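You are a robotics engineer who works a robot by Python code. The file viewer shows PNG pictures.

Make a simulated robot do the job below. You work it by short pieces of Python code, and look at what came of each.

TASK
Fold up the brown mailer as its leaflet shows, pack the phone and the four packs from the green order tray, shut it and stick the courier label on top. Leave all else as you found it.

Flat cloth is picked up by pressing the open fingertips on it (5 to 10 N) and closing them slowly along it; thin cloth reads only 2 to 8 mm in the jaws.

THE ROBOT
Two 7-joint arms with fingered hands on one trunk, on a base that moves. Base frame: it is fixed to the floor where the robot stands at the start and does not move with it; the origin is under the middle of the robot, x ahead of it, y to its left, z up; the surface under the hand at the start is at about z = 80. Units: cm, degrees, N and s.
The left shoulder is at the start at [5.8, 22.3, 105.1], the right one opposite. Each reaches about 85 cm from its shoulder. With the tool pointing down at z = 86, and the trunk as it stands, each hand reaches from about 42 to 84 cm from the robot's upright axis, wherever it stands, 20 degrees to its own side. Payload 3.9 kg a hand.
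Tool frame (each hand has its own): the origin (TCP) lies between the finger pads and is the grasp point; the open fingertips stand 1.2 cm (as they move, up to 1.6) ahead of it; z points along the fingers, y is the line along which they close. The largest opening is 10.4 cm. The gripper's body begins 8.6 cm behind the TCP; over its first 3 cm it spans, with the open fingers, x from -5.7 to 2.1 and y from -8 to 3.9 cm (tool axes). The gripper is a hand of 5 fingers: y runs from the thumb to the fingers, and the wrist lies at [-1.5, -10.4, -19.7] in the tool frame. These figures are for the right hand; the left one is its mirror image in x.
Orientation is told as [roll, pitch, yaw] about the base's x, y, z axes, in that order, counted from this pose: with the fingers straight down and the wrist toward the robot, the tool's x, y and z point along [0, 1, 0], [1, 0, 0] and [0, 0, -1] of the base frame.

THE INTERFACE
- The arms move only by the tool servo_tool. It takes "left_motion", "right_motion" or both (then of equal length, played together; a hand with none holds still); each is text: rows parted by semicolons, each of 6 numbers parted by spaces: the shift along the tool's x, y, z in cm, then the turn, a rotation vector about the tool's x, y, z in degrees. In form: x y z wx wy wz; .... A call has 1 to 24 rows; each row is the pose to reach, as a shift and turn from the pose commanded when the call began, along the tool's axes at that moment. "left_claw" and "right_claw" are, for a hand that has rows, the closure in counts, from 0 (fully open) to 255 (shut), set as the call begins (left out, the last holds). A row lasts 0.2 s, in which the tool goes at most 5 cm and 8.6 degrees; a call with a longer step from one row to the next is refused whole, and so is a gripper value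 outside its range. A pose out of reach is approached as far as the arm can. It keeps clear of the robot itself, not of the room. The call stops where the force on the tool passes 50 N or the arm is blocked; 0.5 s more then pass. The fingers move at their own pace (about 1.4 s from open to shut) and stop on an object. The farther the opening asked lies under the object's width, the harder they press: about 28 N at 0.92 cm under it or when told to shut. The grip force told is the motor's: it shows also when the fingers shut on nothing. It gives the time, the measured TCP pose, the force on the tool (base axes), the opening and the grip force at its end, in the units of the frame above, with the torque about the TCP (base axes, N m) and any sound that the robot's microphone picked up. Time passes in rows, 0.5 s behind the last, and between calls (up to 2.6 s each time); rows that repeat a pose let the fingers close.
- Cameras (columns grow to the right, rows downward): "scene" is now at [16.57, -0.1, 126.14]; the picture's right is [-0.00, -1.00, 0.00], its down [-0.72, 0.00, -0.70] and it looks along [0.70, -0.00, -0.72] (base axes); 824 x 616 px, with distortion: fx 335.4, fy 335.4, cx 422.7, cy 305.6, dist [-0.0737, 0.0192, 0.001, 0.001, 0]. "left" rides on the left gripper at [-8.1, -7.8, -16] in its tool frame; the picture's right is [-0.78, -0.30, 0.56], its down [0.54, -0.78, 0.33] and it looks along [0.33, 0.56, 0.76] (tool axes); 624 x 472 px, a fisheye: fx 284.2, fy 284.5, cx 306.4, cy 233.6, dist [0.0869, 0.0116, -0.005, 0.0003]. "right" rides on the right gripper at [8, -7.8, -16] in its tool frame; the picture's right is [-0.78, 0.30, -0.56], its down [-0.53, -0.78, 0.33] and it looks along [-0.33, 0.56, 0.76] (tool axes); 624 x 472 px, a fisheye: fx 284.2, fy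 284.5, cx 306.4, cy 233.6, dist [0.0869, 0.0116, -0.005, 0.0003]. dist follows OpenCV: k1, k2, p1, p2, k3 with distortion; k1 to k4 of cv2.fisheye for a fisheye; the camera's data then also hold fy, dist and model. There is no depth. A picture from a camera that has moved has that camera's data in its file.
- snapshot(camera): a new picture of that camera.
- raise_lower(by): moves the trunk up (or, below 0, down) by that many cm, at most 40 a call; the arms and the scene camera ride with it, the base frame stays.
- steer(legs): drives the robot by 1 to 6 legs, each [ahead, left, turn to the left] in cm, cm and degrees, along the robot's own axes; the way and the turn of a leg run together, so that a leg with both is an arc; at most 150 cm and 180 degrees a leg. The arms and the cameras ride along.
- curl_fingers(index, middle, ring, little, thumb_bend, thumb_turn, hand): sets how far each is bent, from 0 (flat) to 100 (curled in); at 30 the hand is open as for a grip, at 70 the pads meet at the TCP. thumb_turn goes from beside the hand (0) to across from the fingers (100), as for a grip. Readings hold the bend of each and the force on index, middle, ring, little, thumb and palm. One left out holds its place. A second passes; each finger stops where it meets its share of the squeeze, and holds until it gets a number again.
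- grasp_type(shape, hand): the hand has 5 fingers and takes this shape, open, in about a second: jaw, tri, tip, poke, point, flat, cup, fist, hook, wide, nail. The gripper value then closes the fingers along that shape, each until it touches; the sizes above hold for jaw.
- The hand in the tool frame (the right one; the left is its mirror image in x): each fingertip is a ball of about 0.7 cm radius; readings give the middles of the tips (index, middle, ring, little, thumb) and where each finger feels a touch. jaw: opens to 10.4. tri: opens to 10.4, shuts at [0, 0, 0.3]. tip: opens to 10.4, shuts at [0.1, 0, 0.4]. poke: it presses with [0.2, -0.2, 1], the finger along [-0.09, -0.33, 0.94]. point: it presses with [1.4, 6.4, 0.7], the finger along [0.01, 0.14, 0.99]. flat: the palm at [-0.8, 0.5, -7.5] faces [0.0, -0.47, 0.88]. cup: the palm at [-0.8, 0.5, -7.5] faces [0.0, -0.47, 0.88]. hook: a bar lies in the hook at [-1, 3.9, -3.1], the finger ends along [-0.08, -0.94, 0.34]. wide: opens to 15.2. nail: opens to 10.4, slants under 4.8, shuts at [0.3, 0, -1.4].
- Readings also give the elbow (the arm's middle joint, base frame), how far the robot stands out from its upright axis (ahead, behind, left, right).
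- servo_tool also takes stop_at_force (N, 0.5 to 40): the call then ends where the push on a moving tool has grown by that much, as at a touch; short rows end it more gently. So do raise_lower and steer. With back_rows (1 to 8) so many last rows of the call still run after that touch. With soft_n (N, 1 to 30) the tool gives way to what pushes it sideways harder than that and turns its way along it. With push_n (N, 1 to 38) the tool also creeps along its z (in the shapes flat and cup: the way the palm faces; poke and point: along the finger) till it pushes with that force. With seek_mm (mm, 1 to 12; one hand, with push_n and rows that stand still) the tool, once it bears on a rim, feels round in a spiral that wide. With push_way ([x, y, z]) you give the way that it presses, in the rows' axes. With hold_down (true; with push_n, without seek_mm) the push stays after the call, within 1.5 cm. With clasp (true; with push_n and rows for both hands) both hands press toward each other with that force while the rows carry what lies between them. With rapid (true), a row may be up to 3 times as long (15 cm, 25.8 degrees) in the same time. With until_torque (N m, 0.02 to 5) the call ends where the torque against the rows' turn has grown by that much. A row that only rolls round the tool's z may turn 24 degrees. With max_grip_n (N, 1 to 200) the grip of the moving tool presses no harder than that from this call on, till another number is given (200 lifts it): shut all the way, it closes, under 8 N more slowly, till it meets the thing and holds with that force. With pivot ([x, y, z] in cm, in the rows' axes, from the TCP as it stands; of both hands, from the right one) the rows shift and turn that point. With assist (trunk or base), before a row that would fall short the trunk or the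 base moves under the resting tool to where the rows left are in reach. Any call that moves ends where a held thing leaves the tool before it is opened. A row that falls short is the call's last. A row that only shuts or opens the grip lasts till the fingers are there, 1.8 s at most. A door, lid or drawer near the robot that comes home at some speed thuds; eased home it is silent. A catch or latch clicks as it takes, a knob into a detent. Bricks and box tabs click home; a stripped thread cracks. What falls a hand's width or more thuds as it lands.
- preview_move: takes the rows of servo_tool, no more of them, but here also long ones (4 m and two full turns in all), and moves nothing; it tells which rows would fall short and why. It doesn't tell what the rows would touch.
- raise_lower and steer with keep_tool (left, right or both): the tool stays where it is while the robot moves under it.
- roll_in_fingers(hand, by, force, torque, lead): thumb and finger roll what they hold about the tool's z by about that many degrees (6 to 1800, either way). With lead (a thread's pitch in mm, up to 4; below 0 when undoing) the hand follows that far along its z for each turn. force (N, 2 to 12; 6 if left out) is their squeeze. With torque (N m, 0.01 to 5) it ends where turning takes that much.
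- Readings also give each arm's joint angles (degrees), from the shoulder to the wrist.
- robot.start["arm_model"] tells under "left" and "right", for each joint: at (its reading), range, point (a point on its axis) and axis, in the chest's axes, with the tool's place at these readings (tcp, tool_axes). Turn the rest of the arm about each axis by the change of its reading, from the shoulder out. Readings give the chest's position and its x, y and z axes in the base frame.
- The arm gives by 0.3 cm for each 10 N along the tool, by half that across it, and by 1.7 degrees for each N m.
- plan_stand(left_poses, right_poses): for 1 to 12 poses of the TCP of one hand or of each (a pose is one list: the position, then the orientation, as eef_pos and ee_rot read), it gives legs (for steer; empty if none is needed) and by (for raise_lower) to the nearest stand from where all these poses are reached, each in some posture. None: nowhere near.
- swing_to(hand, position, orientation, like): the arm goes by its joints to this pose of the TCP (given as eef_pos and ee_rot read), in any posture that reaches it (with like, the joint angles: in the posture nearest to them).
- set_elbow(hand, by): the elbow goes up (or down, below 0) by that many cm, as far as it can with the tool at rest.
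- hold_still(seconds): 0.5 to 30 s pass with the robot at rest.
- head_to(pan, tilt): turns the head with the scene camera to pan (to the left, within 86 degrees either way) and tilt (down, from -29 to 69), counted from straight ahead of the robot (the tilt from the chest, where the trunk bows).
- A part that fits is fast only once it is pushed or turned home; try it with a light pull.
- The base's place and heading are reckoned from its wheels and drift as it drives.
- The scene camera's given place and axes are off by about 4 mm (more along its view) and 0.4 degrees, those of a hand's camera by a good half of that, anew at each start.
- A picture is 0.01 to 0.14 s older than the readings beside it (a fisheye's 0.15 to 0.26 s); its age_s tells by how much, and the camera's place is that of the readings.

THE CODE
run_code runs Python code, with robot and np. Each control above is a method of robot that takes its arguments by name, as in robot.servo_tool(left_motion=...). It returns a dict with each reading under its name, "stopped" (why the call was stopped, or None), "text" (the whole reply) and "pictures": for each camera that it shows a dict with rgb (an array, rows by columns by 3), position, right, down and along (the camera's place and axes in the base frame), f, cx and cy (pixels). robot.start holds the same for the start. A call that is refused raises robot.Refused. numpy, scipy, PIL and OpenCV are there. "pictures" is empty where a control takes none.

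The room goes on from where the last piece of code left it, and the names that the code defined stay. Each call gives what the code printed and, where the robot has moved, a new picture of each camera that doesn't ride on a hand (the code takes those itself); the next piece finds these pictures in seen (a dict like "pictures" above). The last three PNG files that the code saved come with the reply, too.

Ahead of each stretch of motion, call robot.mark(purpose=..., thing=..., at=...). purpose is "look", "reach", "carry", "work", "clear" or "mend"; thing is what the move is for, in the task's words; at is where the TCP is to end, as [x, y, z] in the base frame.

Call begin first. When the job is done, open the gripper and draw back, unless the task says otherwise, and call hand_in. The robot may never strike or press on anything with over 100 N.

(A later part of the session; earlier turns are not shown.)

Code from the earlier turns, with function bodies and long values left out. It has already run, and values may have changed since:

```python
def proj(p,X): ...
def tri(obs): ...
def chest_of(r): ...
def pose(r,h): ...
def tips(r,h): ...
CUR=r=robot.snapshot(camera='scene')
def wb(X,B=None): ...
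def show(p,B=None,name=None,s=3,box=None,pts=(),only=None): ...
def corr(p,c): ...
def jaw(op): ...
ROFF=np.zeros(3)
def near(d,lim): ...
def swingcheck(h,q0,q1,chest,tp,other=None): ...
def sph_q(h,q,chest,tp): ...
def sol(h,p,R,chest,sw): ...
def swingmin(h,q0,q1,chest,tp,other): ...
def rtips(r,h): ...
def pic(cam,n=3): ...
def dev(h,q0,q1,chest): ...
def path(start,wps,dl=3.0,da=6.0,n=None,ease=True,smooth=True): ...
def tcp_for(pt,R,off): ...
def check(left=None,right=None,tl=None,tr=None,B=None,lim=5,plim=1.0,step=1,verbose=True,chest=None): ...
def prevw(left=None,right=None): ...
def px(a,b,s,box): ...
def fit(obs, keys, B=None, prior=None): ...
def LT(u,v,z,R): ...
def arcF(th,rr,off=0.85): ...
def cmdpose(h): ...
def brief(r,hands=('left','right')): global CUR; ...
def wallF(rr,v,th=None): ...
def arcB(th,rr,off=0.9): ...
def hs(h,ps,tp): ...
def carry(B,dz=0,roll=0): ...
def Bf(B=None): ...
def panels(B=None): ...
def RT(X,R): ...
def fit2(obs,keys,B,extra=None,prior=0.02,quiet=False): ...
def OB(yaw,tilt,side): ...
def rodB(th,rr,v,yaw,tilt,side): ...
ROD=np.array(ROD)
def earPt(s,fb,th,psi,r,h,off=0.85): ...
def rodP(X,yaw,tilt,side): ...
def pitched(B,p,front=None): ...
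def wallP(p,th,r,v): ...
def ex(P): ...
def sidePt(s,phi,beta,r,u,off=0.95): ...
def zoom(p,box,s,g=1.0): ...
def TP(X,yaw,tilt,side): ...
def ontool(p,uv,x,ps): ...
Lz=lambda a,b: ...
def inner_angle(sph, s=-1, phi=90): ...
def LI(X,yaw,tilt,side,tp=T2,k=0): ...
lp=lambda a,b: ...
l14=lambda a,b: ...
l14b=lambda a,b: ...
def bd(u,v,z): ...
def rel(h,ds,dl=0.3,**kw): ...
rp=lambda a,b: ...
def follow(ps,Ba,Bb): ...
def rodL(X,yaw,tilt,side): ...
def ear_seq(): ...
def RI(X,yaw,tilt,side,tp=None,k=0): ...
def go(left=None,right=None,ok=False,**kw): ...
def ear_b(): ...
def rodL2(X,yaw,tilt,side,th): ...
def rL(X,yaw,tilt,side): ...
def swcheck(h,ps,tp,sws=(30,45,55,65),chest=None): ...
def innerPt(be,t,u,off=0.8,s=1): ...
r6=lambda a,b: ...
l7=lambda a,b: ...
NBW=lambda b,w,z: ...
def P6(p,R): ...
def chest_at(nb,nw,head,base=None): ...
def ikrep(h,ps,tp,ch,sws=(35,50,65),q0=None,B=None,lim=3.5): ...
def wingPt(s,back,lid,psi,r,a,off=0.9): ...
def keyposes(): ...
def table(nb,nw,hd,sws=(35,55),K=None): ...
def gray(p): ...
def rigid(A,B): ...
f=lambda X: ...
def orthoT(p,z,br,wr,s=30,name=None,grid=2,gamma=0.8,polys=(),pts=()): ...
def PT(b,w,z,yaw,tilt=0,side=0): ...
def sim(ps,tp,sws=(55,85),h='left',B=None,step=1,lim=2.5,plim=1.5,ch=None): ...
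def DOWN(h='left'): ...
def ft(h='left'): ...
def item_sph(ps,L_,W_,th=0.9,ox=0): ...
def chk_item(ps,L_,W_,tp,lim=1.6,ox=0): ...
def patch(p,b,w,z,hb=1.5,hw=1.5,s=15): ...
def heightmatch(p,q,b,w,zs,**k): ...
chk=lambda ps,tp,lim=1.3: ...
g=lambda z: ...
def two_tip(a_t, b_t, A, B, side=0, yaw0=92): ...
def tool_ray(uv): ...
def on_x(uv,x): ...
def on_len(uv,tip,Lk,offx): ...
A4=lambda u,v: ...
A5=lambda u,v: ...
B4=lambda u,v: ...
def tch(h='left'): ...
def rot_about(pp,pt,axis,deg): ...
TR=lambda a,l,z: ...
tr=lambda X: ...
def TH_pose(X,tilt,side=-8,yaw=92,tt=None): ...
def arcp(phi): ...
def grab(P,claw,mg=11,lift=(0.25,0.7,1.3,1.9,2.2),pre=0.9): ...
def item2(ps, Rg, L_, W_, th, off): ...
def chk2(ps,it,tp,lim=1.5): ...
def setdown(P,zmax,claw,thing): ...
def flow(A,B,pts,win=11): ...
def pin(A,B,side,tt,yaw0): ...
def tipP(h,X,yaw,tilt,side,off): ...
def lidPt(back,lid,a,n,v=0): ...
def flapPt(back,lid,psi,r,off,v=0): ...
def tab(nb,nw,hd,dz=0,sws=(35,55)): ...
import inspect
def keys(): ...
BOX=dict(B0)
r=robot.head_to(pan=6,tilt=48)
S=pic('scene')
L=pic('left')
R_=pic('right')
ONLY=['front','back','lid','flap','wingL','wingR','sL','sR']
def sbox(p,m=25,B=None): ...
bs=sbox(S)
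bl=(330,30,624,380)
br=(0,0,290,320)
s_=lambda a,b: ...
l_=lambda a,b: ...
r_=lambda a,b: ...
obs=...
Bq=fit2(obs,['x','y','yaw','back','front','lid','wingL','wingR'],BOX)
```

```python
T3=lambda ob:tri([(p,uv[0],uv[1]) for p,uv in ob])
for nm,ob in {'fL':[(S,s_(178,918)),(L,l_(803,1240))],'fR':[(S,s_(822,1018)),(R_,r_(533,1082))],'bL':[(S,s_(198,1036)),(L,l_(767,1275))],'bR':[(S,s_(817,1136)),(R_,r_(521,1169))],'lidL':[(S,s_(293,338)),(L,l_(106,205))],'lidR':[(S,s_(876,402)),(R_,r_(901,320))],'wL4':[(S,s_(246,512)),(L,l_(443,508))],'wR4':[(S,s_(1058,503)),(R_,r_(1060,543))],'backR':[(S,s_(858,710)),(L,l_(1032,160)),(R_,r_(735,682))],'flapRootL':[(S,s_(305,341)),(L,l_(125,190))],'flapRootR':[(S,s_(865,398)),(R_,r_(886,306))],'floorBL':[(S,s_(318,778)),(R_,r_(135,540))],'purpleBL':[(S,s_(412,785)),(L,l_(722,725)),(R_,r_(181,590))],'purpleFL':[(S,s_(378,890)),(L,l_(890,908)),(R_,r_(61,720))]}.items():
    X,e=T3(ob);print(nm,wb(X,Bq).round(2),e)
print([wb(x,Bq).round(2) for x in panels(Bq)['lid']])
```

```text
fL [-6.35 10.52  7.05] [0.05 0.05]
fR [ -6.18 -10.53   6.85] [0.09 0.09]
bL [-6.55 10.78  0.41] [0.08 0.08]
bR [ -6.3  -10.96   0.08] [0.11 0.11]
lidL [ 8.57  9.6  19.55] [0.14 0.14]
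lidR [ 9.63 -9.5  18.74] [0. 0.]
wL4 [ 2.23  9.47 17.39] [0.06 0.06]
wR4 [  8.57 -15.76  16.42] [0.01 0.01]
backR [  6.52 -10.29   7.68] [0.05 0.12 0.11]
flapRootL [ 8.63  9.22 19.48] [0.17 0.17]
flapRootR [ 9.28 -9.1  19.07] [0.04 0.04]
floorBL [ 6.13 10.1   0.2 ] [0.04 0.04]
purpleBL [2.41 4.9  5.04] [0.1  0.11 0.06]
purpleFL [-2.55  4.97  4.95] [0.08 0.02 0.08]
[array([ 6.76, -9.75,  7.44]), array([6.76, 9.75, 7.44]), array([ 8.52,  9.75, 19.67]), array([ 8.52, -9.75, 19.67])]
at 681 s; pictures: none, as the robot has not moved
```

```python
BOX=dict(Bq);ROFF=ROFF+np.array([0.37,-0.55,0])
print(wb(pose(CUR,'left')[0]).round(1),wb(pose(CUR,'right')[0]).round(1),ROFF)
rR=lambda X,yaw,tilt=22,side=0:tipP('right',X,yaw,tilt,side,ROD[4])
La=[TP((-3.5,16.5,13),-8,3,0),TP((-6.4,7.5,11.5),-10,0,0),TP((-6.3,4.5,9.0),-10,0,0)]
Ra=[rR((-2,-16.5,17),-2,16),rR((6,-18.2,15),0,22),rR((9.8,-17.3,14.2),0,22),rR((9.6,-14.6,14.0),0,22)]
n=14
pl=path(cmdpose('left'),La,n=n);pr=path(cmdpose('right'),Ra,n=n)
check(left=pl,right=pr,tl=jaw(2.4),tr=ROD,B=BOX,lim=5,plim=2.0)
chk([TP((-6.3,4.5,z),-10,0,0) for z in (9,7,4.6)],jaw(2.4),1.5)
for sw in (60,70,80): print(ikrep('right',rR((2.3,-13.5,13.5),0),ROD,chest_of(CUR),sws=(sw,),lim=6))
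print(wingPt(-1,87.4,-5.6,0,4.8,6.6))
```

```text
[ 3.3 20.3 13.5] [ -7.2 -21.1  19.2] [ 0.37 -0.55  0.  ]
0  l:[74.4 11.4 93.5] {}{} r:[ 54.2 -26.3  98.1] {}{} pair 21.2
1  l:[73.2 11.2 93.4] {}{} r:[ 54.9 -27.4  96.9] {}{} pair 21.2
2  l:[71.8 11.  93.3] {}{} r:[ 55.7 -28.5  95.7] {}{} pair 21.2
3  l:[70.3 10.6 93.2] {}{} r:[ 56.9 -29.9  94.4] {}{} pair 21.2
4  l:[68.8 10.1 93.1] {}{} r:[ 58.3 -31.3  93.1] {}{} pair 21.5
5  l:[67.4  9.4 92.9] {}{} r:[ 60.  -32.8  92. ] {}{} pair 22.0
6  l:[66.   8.1 92.7] {}{} r:[ 62.  -34.3  91.2] {}{} pair 22.0
7  l:[64.7  6.3 92.5] {}{} r:[ 64.3 -35.9  90.8] {}{} pair 21.8
8  l:[63.6  4.4 92.1] {}{} r:[ 66.8 -37.1  90.4] {}{} pair 21.5
9  l:[62.9  2.7 91.8] {}{} r:[ 69.1 -37.7  90. ] {}{} pair 21.1
10  l:[62.5  1.5 91.3] {}{} r:[ 71.5 -37.9  89.6] {}{'wingR': (1.0, 28)} pair 21.0
11  l:[62.2  0.5 90.6] {}{} r:[ 73.1 -37.9  89.2] {}{'wingR': (1.5, 28)} pair 20.8
12  l:[62.  -0.3 89.8] {}{} r:[ 73.5 -37.1  89.1] {}{'wingR': (1.4, 28)} pair 19.6
13  l:[61.8 -1.  89. ] {}{'front': (1.5, 0)} r:[ 73.7 -35.3  89. ] {}{'wingR': (0.5, 30)} pair 17.2
1 [-6.3  4.5  7. ] {'front': (1.0, 0), 'pL': (1.3, 21), 'iL': (1.3, 21)}
2 [-6.3  4.5  4.6] {'front': (1.0, 0), 'efL': (1.4, 21), 'pL': (1.0, 22), 'iL': (1.0, 21)}

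    sw60 [45, 36, -56, 102, 3, -68, 64] m42 d43 {'cab': 2.2, 'tub': -3.2}

    sw70 [53, 39, -68, 102, 6, -67, 73] m42 d43 {'cab': 5.5, 'tub': -0.6}

    sw80 [62, 41, -80, 102, 8, -66, 81] m42 d43 {'tub': 2.9}
[  8.59329938 -14.55        13.84664224]
at 681 s; pictures: none, as the robot has not moved
```

```python
La=[TP((-3.5,16.5,13),-8,3,0),TP((-6.4,7.5,11.5),-10,0,0),TP((-6.3,4.3,9.0),-10,0,0)]
Ra=[rR((-4,-15.5,18.5),-2,16),rR((3,-18.0,17),2,21)]
robot.mark(purpose='reach',thing='brown mailer (front wall and right lid wing)',at=La[-1][0].round(1).tolist())
r=robot.curl_fingers(index=0,middle=0,ring=0,little=0,thumb_bend=36,thumb_turn=15,hand='right');brief(r,['right'])
n=11
r=go(left=path(cmdpose('left'),La,n=n),right=path(cmdpose('right'),Ra,n=n),left_claw=195)
print(CUR['right_fingertips'],CUR['right_bend'],CUR['right_elbow'])
L=pic('left');show(L,BOX,'l.png',2,only=ONLY)
```

```text
t 682.8 stopped: None
right [53.68, -25.35, 99.29] [-0.4, -7.1, -24.1] F [-0.01, 0.23, -0.02] op 14.08 g 0.0 ff [0.0, 0.1, 0.0, 0.0, 0.1, 0.1] q [90, 40, -91, 129, 44, -98, 98] sw 90 {}
t 686.4 stopped: None
left [61.8, -1.24, 89.11] [-0.2, -0.2, -26.3] F [-0.3, -0.4, -0.4] op 2.26 g 0.1 ff [0.0, 0.0, 0.0, 0.0, 0.0, 0.0] q [36, 29, -39, 115, 27, -88, 33] sw 44 {}
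right [66.71, -36.67, 91.82] [-0.1, -21.1, -14.5] F [-0.8, -0.4, -0.5] op 14.39 g 0.1 ff [0.0, 0.0, 0.0, 0.1, 0.0, 0.0] q [81, 49, -98, 104, 18, -57, 86] sw 95 {}
[[1.21, 9.62, -2.35], [-1.11, 10.58, -1.94], [-3.29, 9.85, -2.39], [-5.34, 7.55, -3.71], [10.13, -3.01, -5.76]] [0.0, 0.0, 0.0, 0.0, 37.0, 19.0] [27.94, -53.35, 113.88]
at 686 s; pictures: scene, l.png
```

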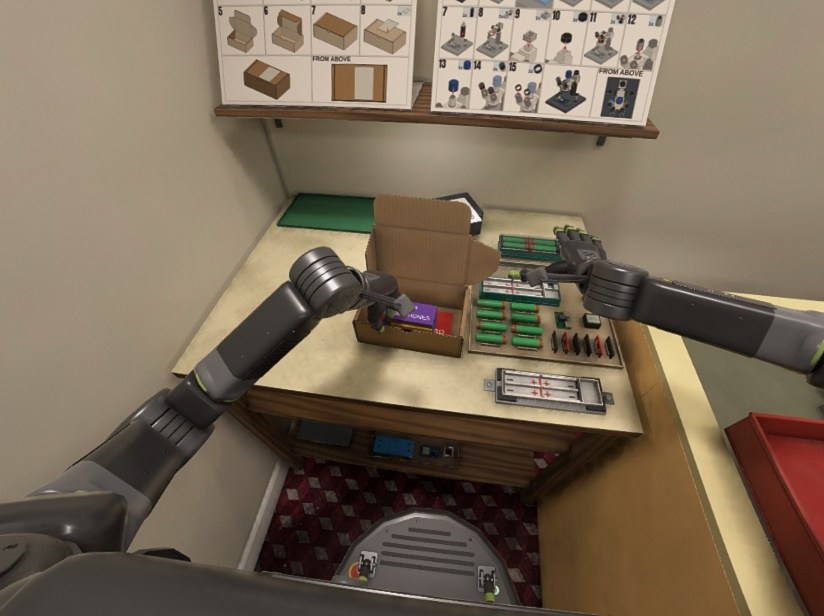

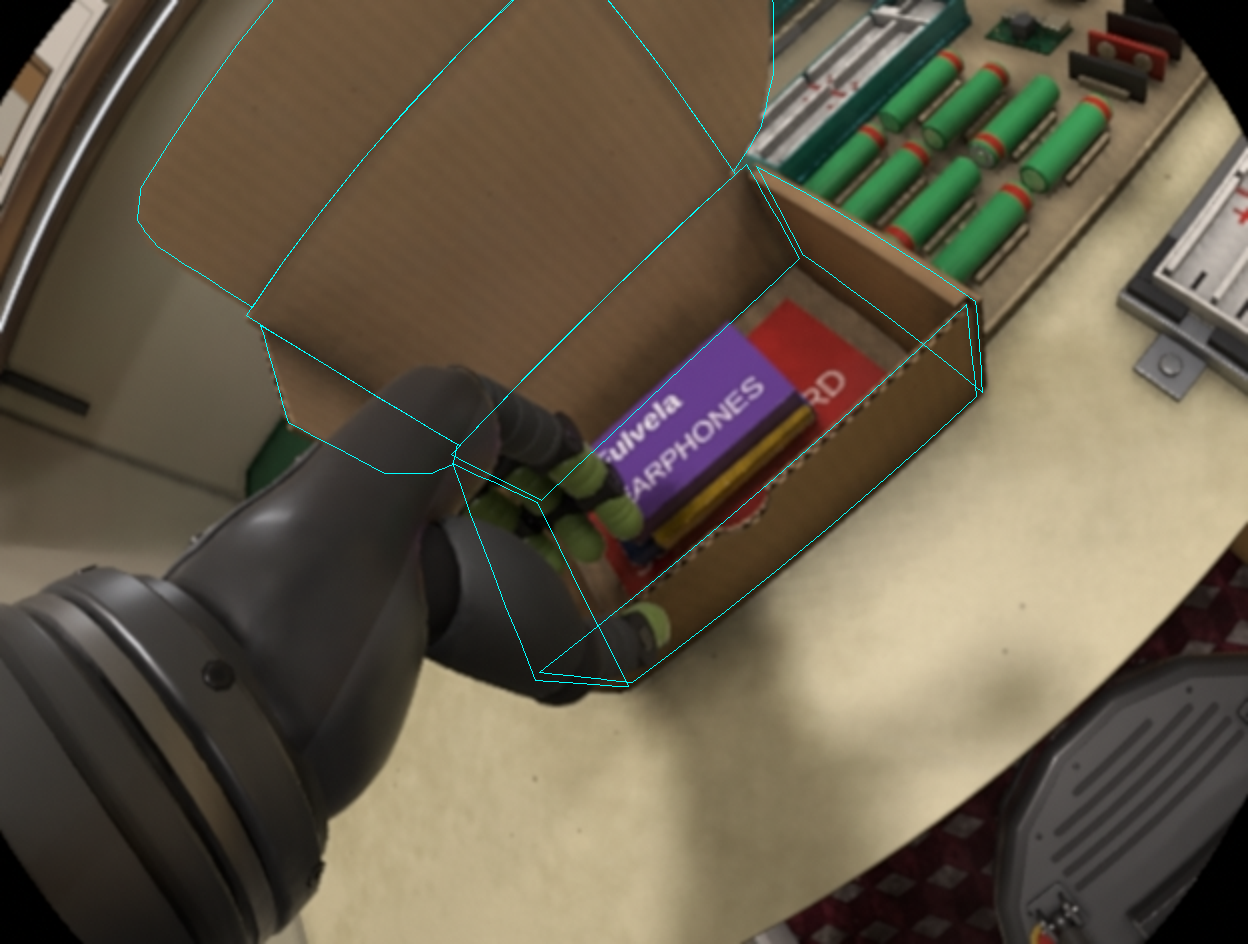

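```python
H=TP((-6.3,4.3,4.6),-10,0,0)
Ra=[rR((7.3,-18.0,15.2),4,22),rR((10.0,-17.0,14.3),4,22),rR((9.9,-14.7,14.0),4,22)]
robot.mark(purpose='reach',thing='brown mailer (front wall and right lid wing)',at=H[0].round(1).tolist())
pl=path(cmdpose('left'),[H],n=5);pr=path(cmdpose('right'),Ra,n=8)
r=go(left=pl,right=pr)
robot.mark(purpose='work',thing='brown mailer (hold it by the front wall)',at=H[0].round(1).tolist())
r=go(left=[H],left_claw=255,max_grip_n=200,prev=False)
print(CUR['left_fingertips'],[wb(x).round(2) for x in tips(CUR,'left')]);print(CUR['right_fingertips'][4],wb(tips(CUR,'right')[4]))
```

```text
t 688.5 stopped: None
left [61.67, -0.93, 84.53] [0.3, 0.2, -26.8] F [-0.9, 0.9, 0.3] op 2.31 g 0.0 ff [0.0, 0.2, 0.0, 0.1, 0.0, 0.1] q [31, 30, -40, 112, 24, -81, 32] sw 45 {}
right [74.9, -35.26, 88.94] [0.3, -21.8, -12.9] F [0.0, 0.3, -0.5] op 14.39 g 0.0 ff [0.1, 0.0, 0.0, 0.0, 0.0, 0.0] q [79, 36, -99, 83, 19, -47, 85] sw 96 {}
t 689.2 stopped: None
left [61.93, -1.24, 84.66] [-0.3, 0.0, -26.3] F [-0.5, 0.2, 1.0] op 0.51 g 0.1 ff [0.1, 0.0, 0.1, 0.1, 0.8, 0.1] q [31, 29, -40, 112, 24, -81, 33] sw 44 {}
  > left_touch: [-, -, -, -, [0.06, -0.51, 0.4]]
[[-0.58, 1.08, 0.35], [1.12, 0.96, 0.48], [2.8, 0.77, 0.11], [4.19, 1.31, -1.21], [-0.03, -1.18, 0.26]] [array([-5.17,  3.55,  4.31]), array([-5.  ,  5.24,  4.17]), array([-4.9 ,  6.93,  4.54]), array([-4.13,  8.22,  5.85]), array([-7.3 ,  4.47,  4.4 ])]
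[10.13, -3.01, -5.76] [ 10.37922016 -14.86886299  13.21306013]
at 689 s; pictures: scene
```

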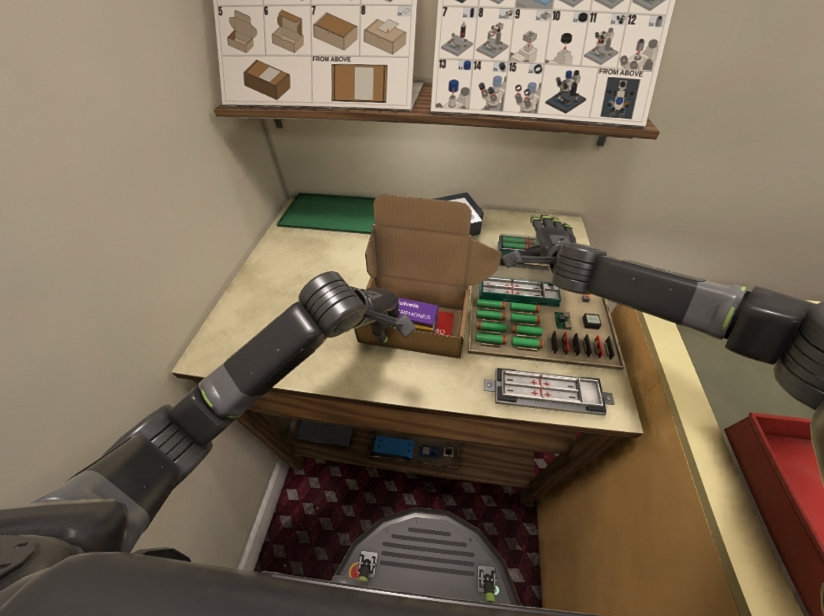

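```python
pp=pose(CUR,'left')
r=go(left=[pp]*6,keep=True,prev=False,push_n=25,hold_down=True)
print(CUR['left_fingertips'],[wb(x).round(2) for x in tips(CUR,'left')]);print(CUR['right_fingertips'][4],wb(tips(CUR,'right')[4]))
S=pic('scene');L=pic('left');R_=pic('right')
show(S,BOX,'s.png',5,bs,only=ONLY);show(L,BOX,'l.png',2,only=ONLY);show(R_,BOX,'r.png',2,only=ONLY)
```

```text
t 690.7 stopped: None
left [61.88, -1.07, 84.09] [-0.2, -0.8, -26.3] F [-3.77, 4.07, 14.57] op 0.03 g 27.9 ff [19.8, 5.4, 2.3, 0.1, 35.1, 0.0] q [30, 29, -40, 111, 23, -79, 33] sw 44 {}
  > left_touch: [[-0.91, 0.11, 0.33], [0.95, -0.23, 0.17], [2.71, -0.52, -0.03], -, [-0.14, -0.31, 0.17]]
[[-0.89, 0.45, 0.34], [0.98, 0.28, 0.23], [2.81, 0.08, -0.11], [4.29, 0.42, -1.15], [-0.14, -0.63, 0.21]] [array([-5.94,  3.5 ,  3.76]), array([-5.79,  5.37,  3.86]), array([-5.68,  7.21,  4.19]), array([-5.1 ,  8.62,  5.23]), array([-6.87,  4.42,  3.87])]
[10.13, -3.01, -5.76] [ 10.12896876 -14.88177451  13.24576612]
at 691 s; pictures: scene, s.png, l.png, r.png
```

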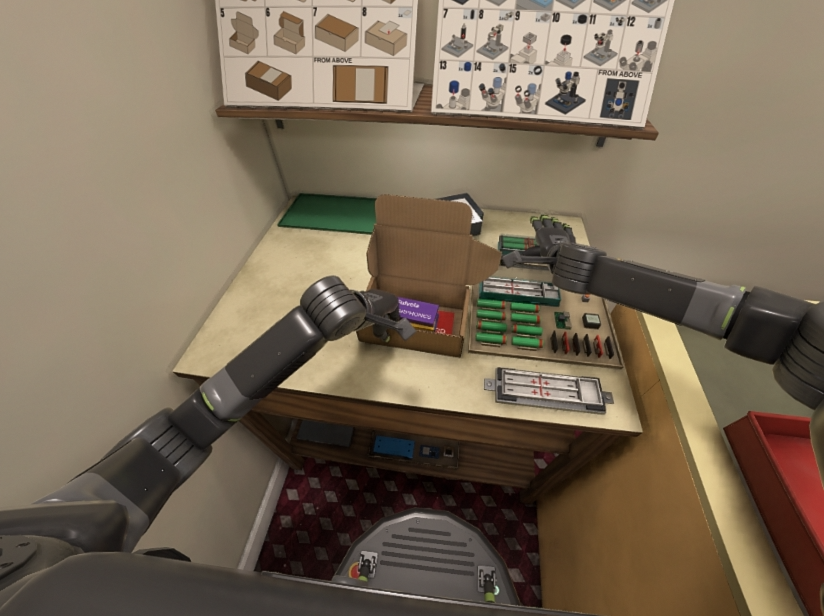

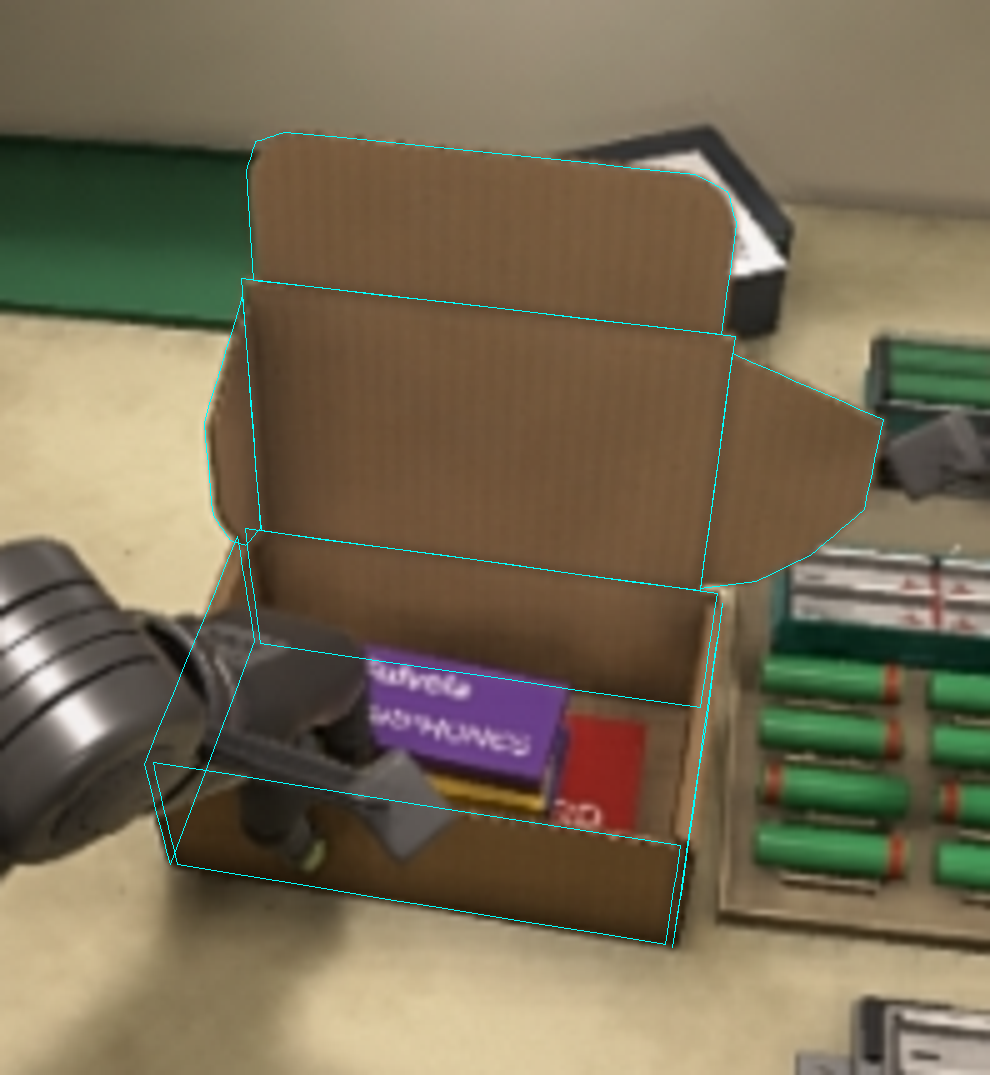

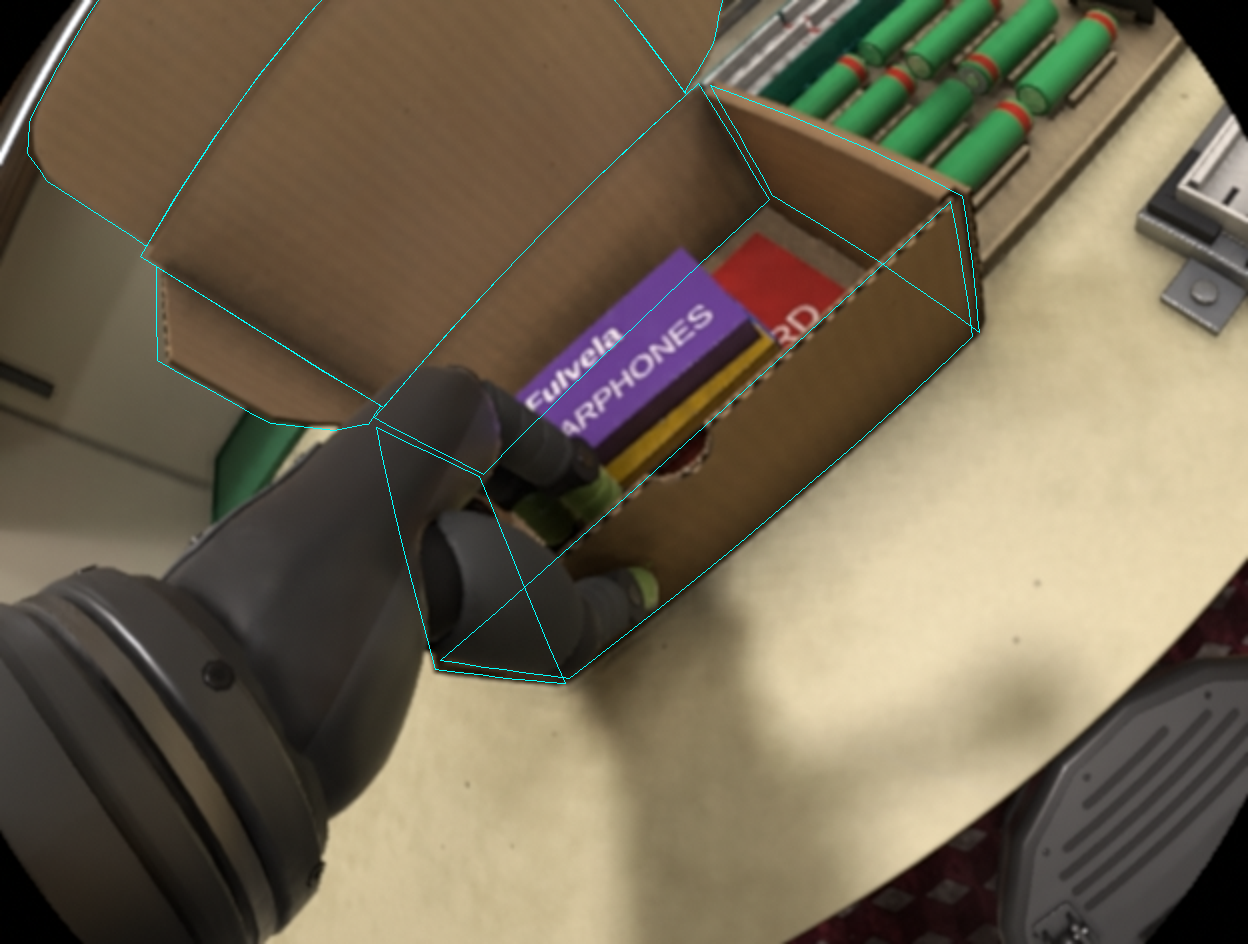

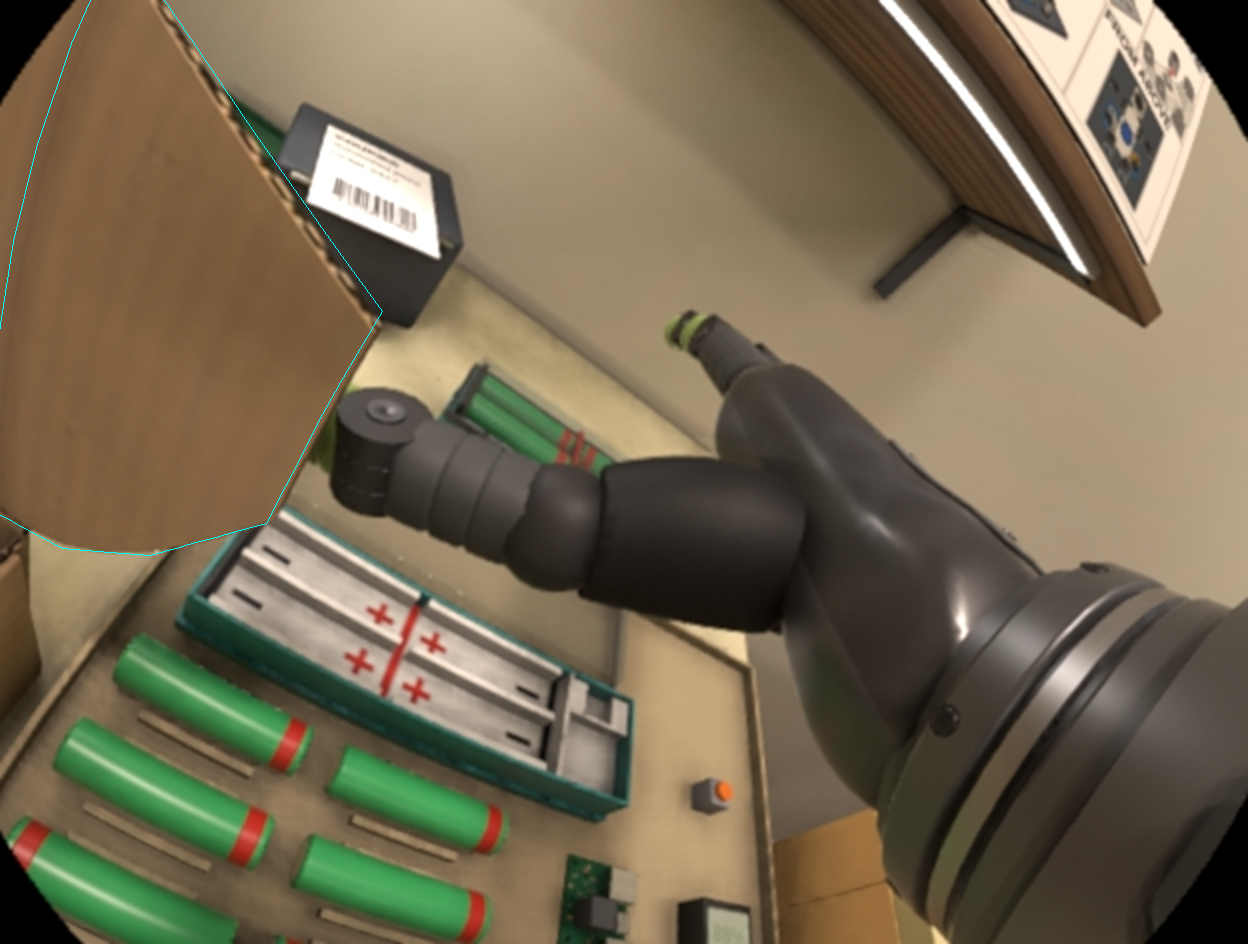

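```python
TH=rtips(CUR,'right');rR=lambda X,yaw,tilt=22,side=0:tipP('right',X,yaw,tilt,side,TH[4])
Wb=[];Bw=[]
for back,lid,psi,r_r,a,yaw in [(87.4,-5.6,0,4.6,6.2,4),(90,-2,12,4.5,6.2,4),(91,2,35,4.5,6.2,4),(91,3,60,4.5,6.2,4),(91,3,90,4.5,6.3,0),(91,1,125,4.6,6.4,-4)]:
    X=wingPt(-1,back,lid,psi,r_r,a);print(psi,X.round(1));Wb.append(rR(X,yaw));Bw.append(dict(BOX,back=back,lid=lid,wingR=psi))
check(right=Wb,tr=TH,B=Bw,lim=5,plim=1.5)
robot.mark(purpose='work',thing='brown mailer (fold the right lid wing in)',at=Wb[-1][0].round(1).tolist())
pr=path(cmdpose('right'),Wb,dl=1.0,da=3.5);print(len(pr))
r=go(right=pr);brief(r,['left']);print(CUR['right_fingertips'][4],wb(tips(CUR,'right')[4]))
S=pic('scene');L=pic('left');R_=pic('right');Bt=dict(BOX,back=91,lid=1,wingR=125)
show(S,Bt,'s.png',5,bs,only=ONLY);show(L,Bt,'l.png',2,only=ONLY);show(R_,Bt,'r.png',2,only=ONLY)
```

```text
0 [  8.5 -14.4  13.5]
12 [  6.6 -14.3  13.6]
35 [  4.1 -14.   13.5]
60 [  2.4 -12.8  13.4]
90 [  1.4 -10.6  13.4]
125 [ 1.8 -7.8 13.7]
0  r:[ 73.3 -34.3  89.2] {}{'wingR': (-0.3, 30)} pair 16.3
1  r:[ 71.5 -33.7  89.4] {}{'wingR': (-0.0, 29)} pair 14.9
2  r:[ 69.2 -32.6  89.3] {}{'wingR': (0.1, 28)} pair 13.0
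3  r:[ 67.9 -31.   89.2] {}{'wingR': (0.0, 28)} pair 11.0
4  r:[ 66.7 -28.8  89.2] {}{'wingR': (0.1, 28)} pair 8.1
5  r:[ 67.2 -26.4  89.5] {}{'wingR': (0.1, 28)} pair 5.9
16
t 695.1 stopped: None
right [67.38, -26.54, 89.48] [0.0, -22.1, -19.9] F [-0.4, -1.0, -0.8] op 14.22 g 0.2 ff [0.0, 0.0, 0.1, 0.0, 1.3, 0.0] q [75, 32, -97, 101, 12, -76, 95] sw 90 {}
  > left_touch: [[-0.94, 0.21, 0.24], [1.0, -0.22, 0.25], [2.65, -0.41, -0.19], -, [-0.12, -0.26, 0.23]]
  > right_touch: [-, -, -, -, [11.01, -1.84, -6.92]]
t 695.1 stopped: None
left [61.93, -1.09, 84.08] [-0.2, -0.8, -26.3] F [-4.5, 6.5, 24.0] op 0.03 g 27.6 ff [19.8, 5.5, 2.6, 0.0, 34.2, 0.0] q [30, 29, -40, 111, 23, -79, 33] sw 44 {}
  > left_touch: [[-0.94, 0.21, 0.24], [1.0, -0.22, 0.25], [2.65, -0.41, -0.19], -, [-0.12, -0.26, 0.23]]
  > right_touch: [-, -, -, -, [11.01, -1.84, -6.92]]
[10.48, -2.15, -7.14] [ 2.22871133 -7.66610137 15.28653226]
at 695 s; pictures: scene, s.png, l.png, r.png
```

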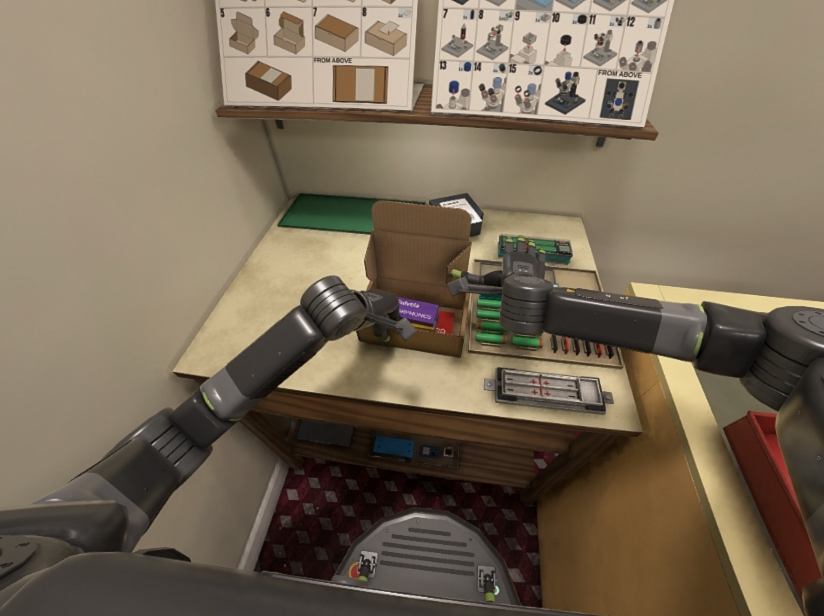

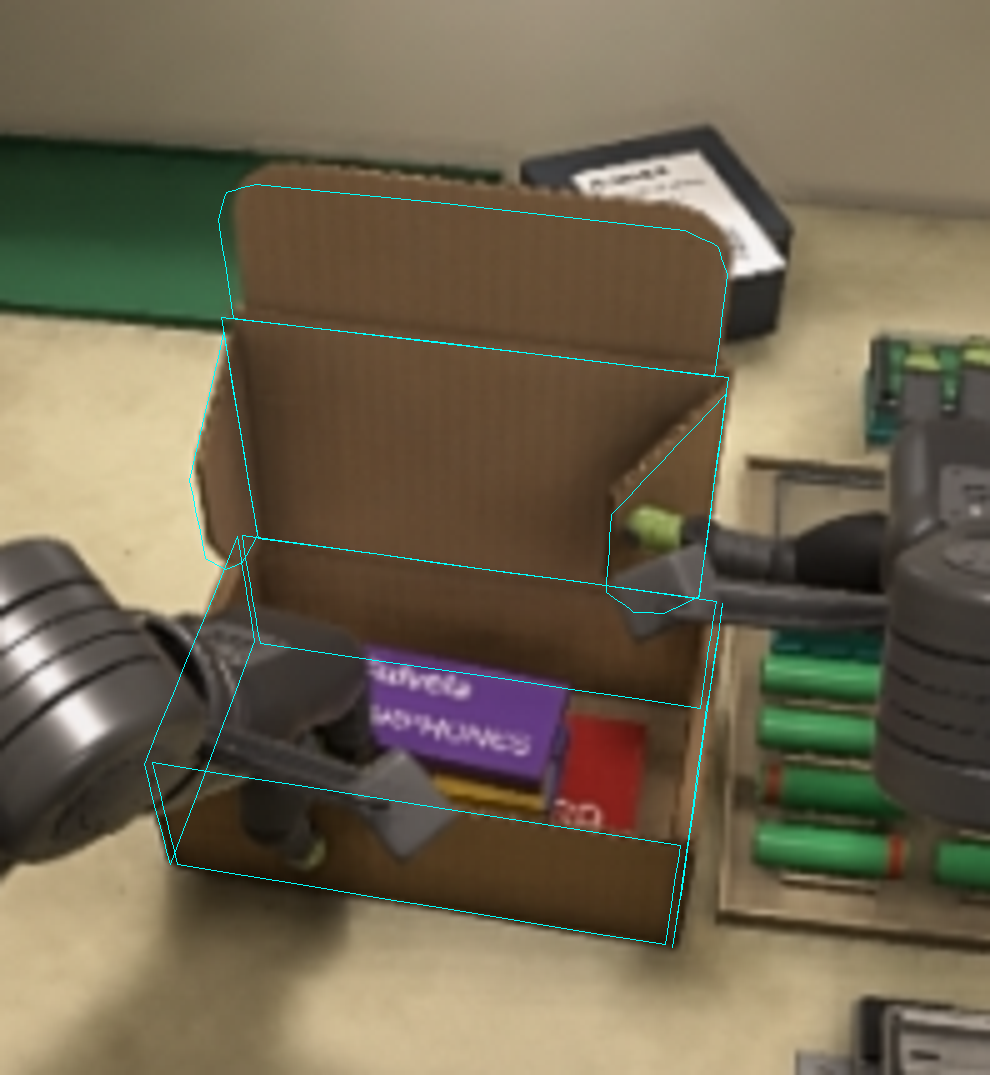

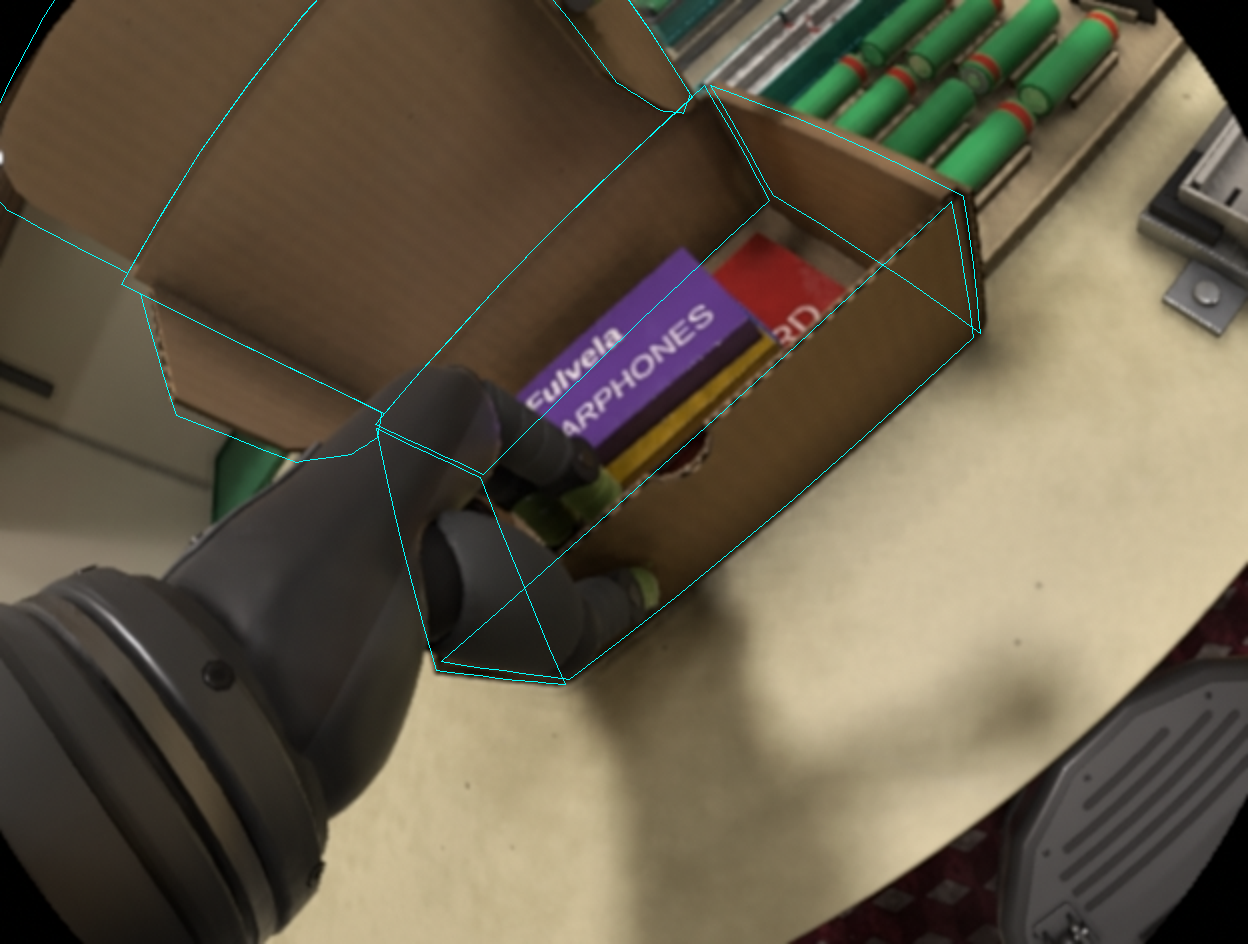

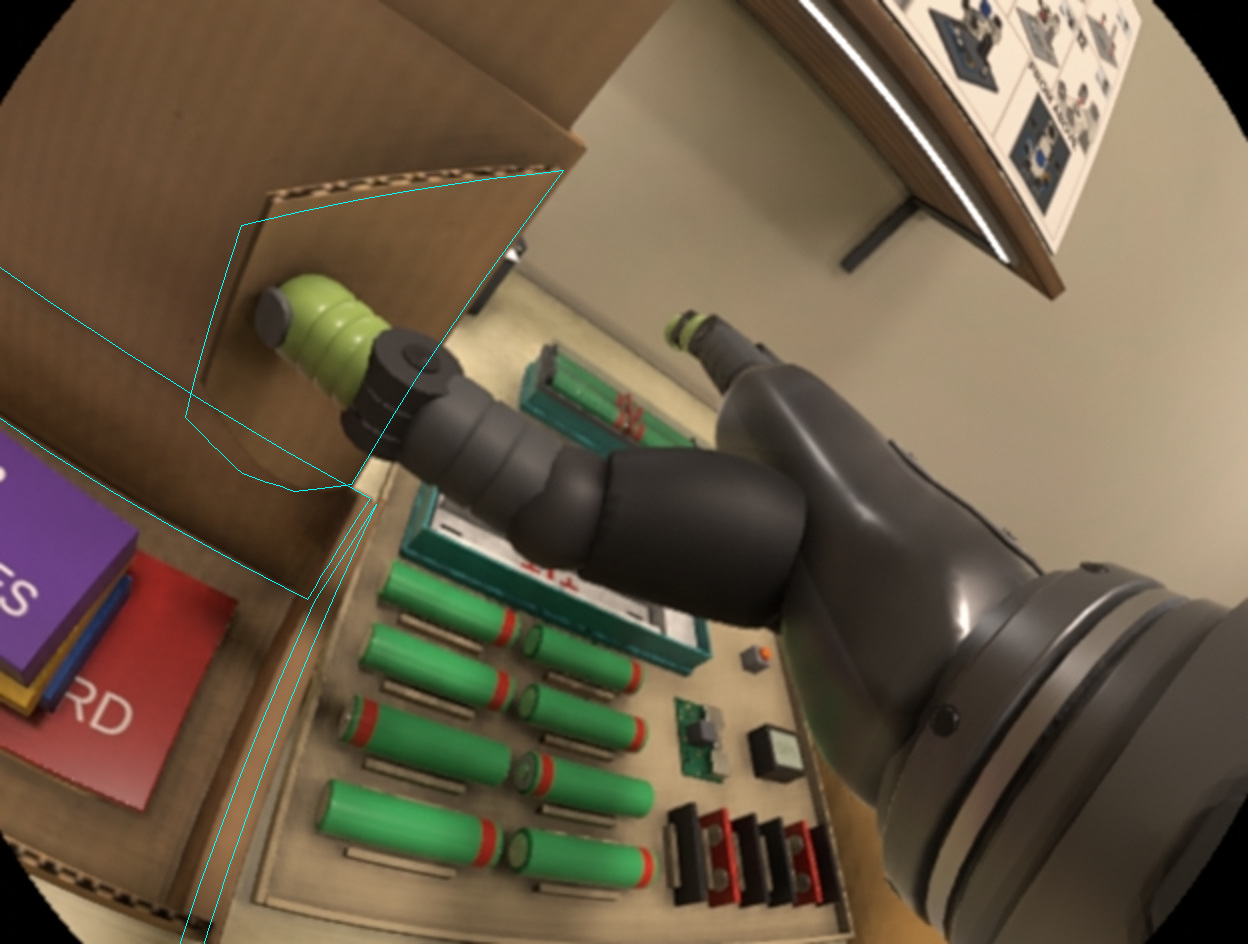

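```python
TH=rtips(CUR,'right');TH[4]=[10.45,-2.5,-6.9]
Wc=[];Bw=[]
for back,lid,psi,r_r,a,yaw in [(89,-2,150,4.5,7.3,-6),(88,-5,168,4.5,7.2,-7),(86,-8,180,4.5,7.2,-8)]:
    X=wingPt(-1,back,lid,psi,r_r,a);print(psi,X.round(1));Wc.append(rR(X,yaw));Bw.append(dict(BOX,back=back,lid=lid,wingR=psi))
Wc.append((Wc[-1][0]+bd(0.9,0.1,-0.1),Wc[-1][1]));Bw.append(dict(BOX,back=85,lid=-11,wingR=180))
check(right=Wc,tr=TH,B=Bw,lim=5,plim=1.5)
robot.mark(purpose='work',thing='brown mailer (fold the right lid wing in)',at=Wc[-1][0].round(1).tolist())
pr=path(cmdpose('right'),Wc,dl=0.9,da=3.5);print(len(pr))
r=go(right=pr);brief(r,['left']);print(CUR['right_fingertips'][4],wb(tips(CUR,'right')[4]))
S=pic('scene');L=pic('left');R_=pic('right');Bt=dict(BOX,back=85,lid=-10,wingR=178)
show(S,Bt,'s.png',5,bs,only=ONLY);show(L,Bt,'l.png',2,only=ONLY);show(R_,Bt,'r.png',2,only=ONLY)
```

```text
150 [ 3.9 -6.3 14.9]
168 [ 5.8 -5.5 14.8]
180 [ 7.6 -5.2 14.7]
0  r:[ 69.1 -25.8  89.4] {}{'wingR': (0.0, 28)} pair 6.7
1  r:[ 70.9 -25.6  89.4] {}{'lid': (1.0, 28), 'wingR': (0.1, 28)} pair 7.3
2  r:[ 72.5 -25.8  89.2] {}{'lid': (0.1, 28), 'wingR': (0.1, 28)} pair 7.4
3  r:[ 73.4 -26.   89.1] {}{'lid': (-0.2, 28), 'wingR': (-0.2, 28)} pair 7.7
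9
t 697.6 stopped: None
right [73.19, -25.91, 89.31] [0.5, -22.1, -24.7] F [-4.1, -0.5, 2.4] op 14.49 g 2.3 ff [0.0, 0.0, 0.0, 0.0, 4.7, 0.0] q [77, 23, -96, 85, 16, -72, 95] sw 90 {}
  > left_touch: [[-0.86, 0.17, 0.35], [0.99, -0.27, 0.23], [2.66, -0.39, -0.16], -, [-0.06, -0.35, 0.19]]
  > right_touch: [-, -, -, -, [10.13, -2.98, -5.09]]
t 697.6 stopped: None
left [61.93, -1.09, 84.08] [-0.2, -0.9, -26.3] F [-1.1, 7.3, 22.6] op 0.03 g 28.1 ff [20.0, 6.0, 2.9, 0.0, 33.2, 0.0] q [31, 29, -40, 111, 23, -79, 33] sw 44 {}
  > left_touch: [[-0.86, 0.17, 0.35], [0.99, -0.27, 0.23], [2.66, -0.39, -0.16], -, [-0.06, -0.35, 0.19]]
  > right_touch: [-, -, -, -, [10.13, -2.98, -5.09]]
[9.98, -3.46, -5.47] [ 7.84297057 -5.56417325 13.15687482]
at 698 s; pictures: scene, s.png, l.png, r.png
```

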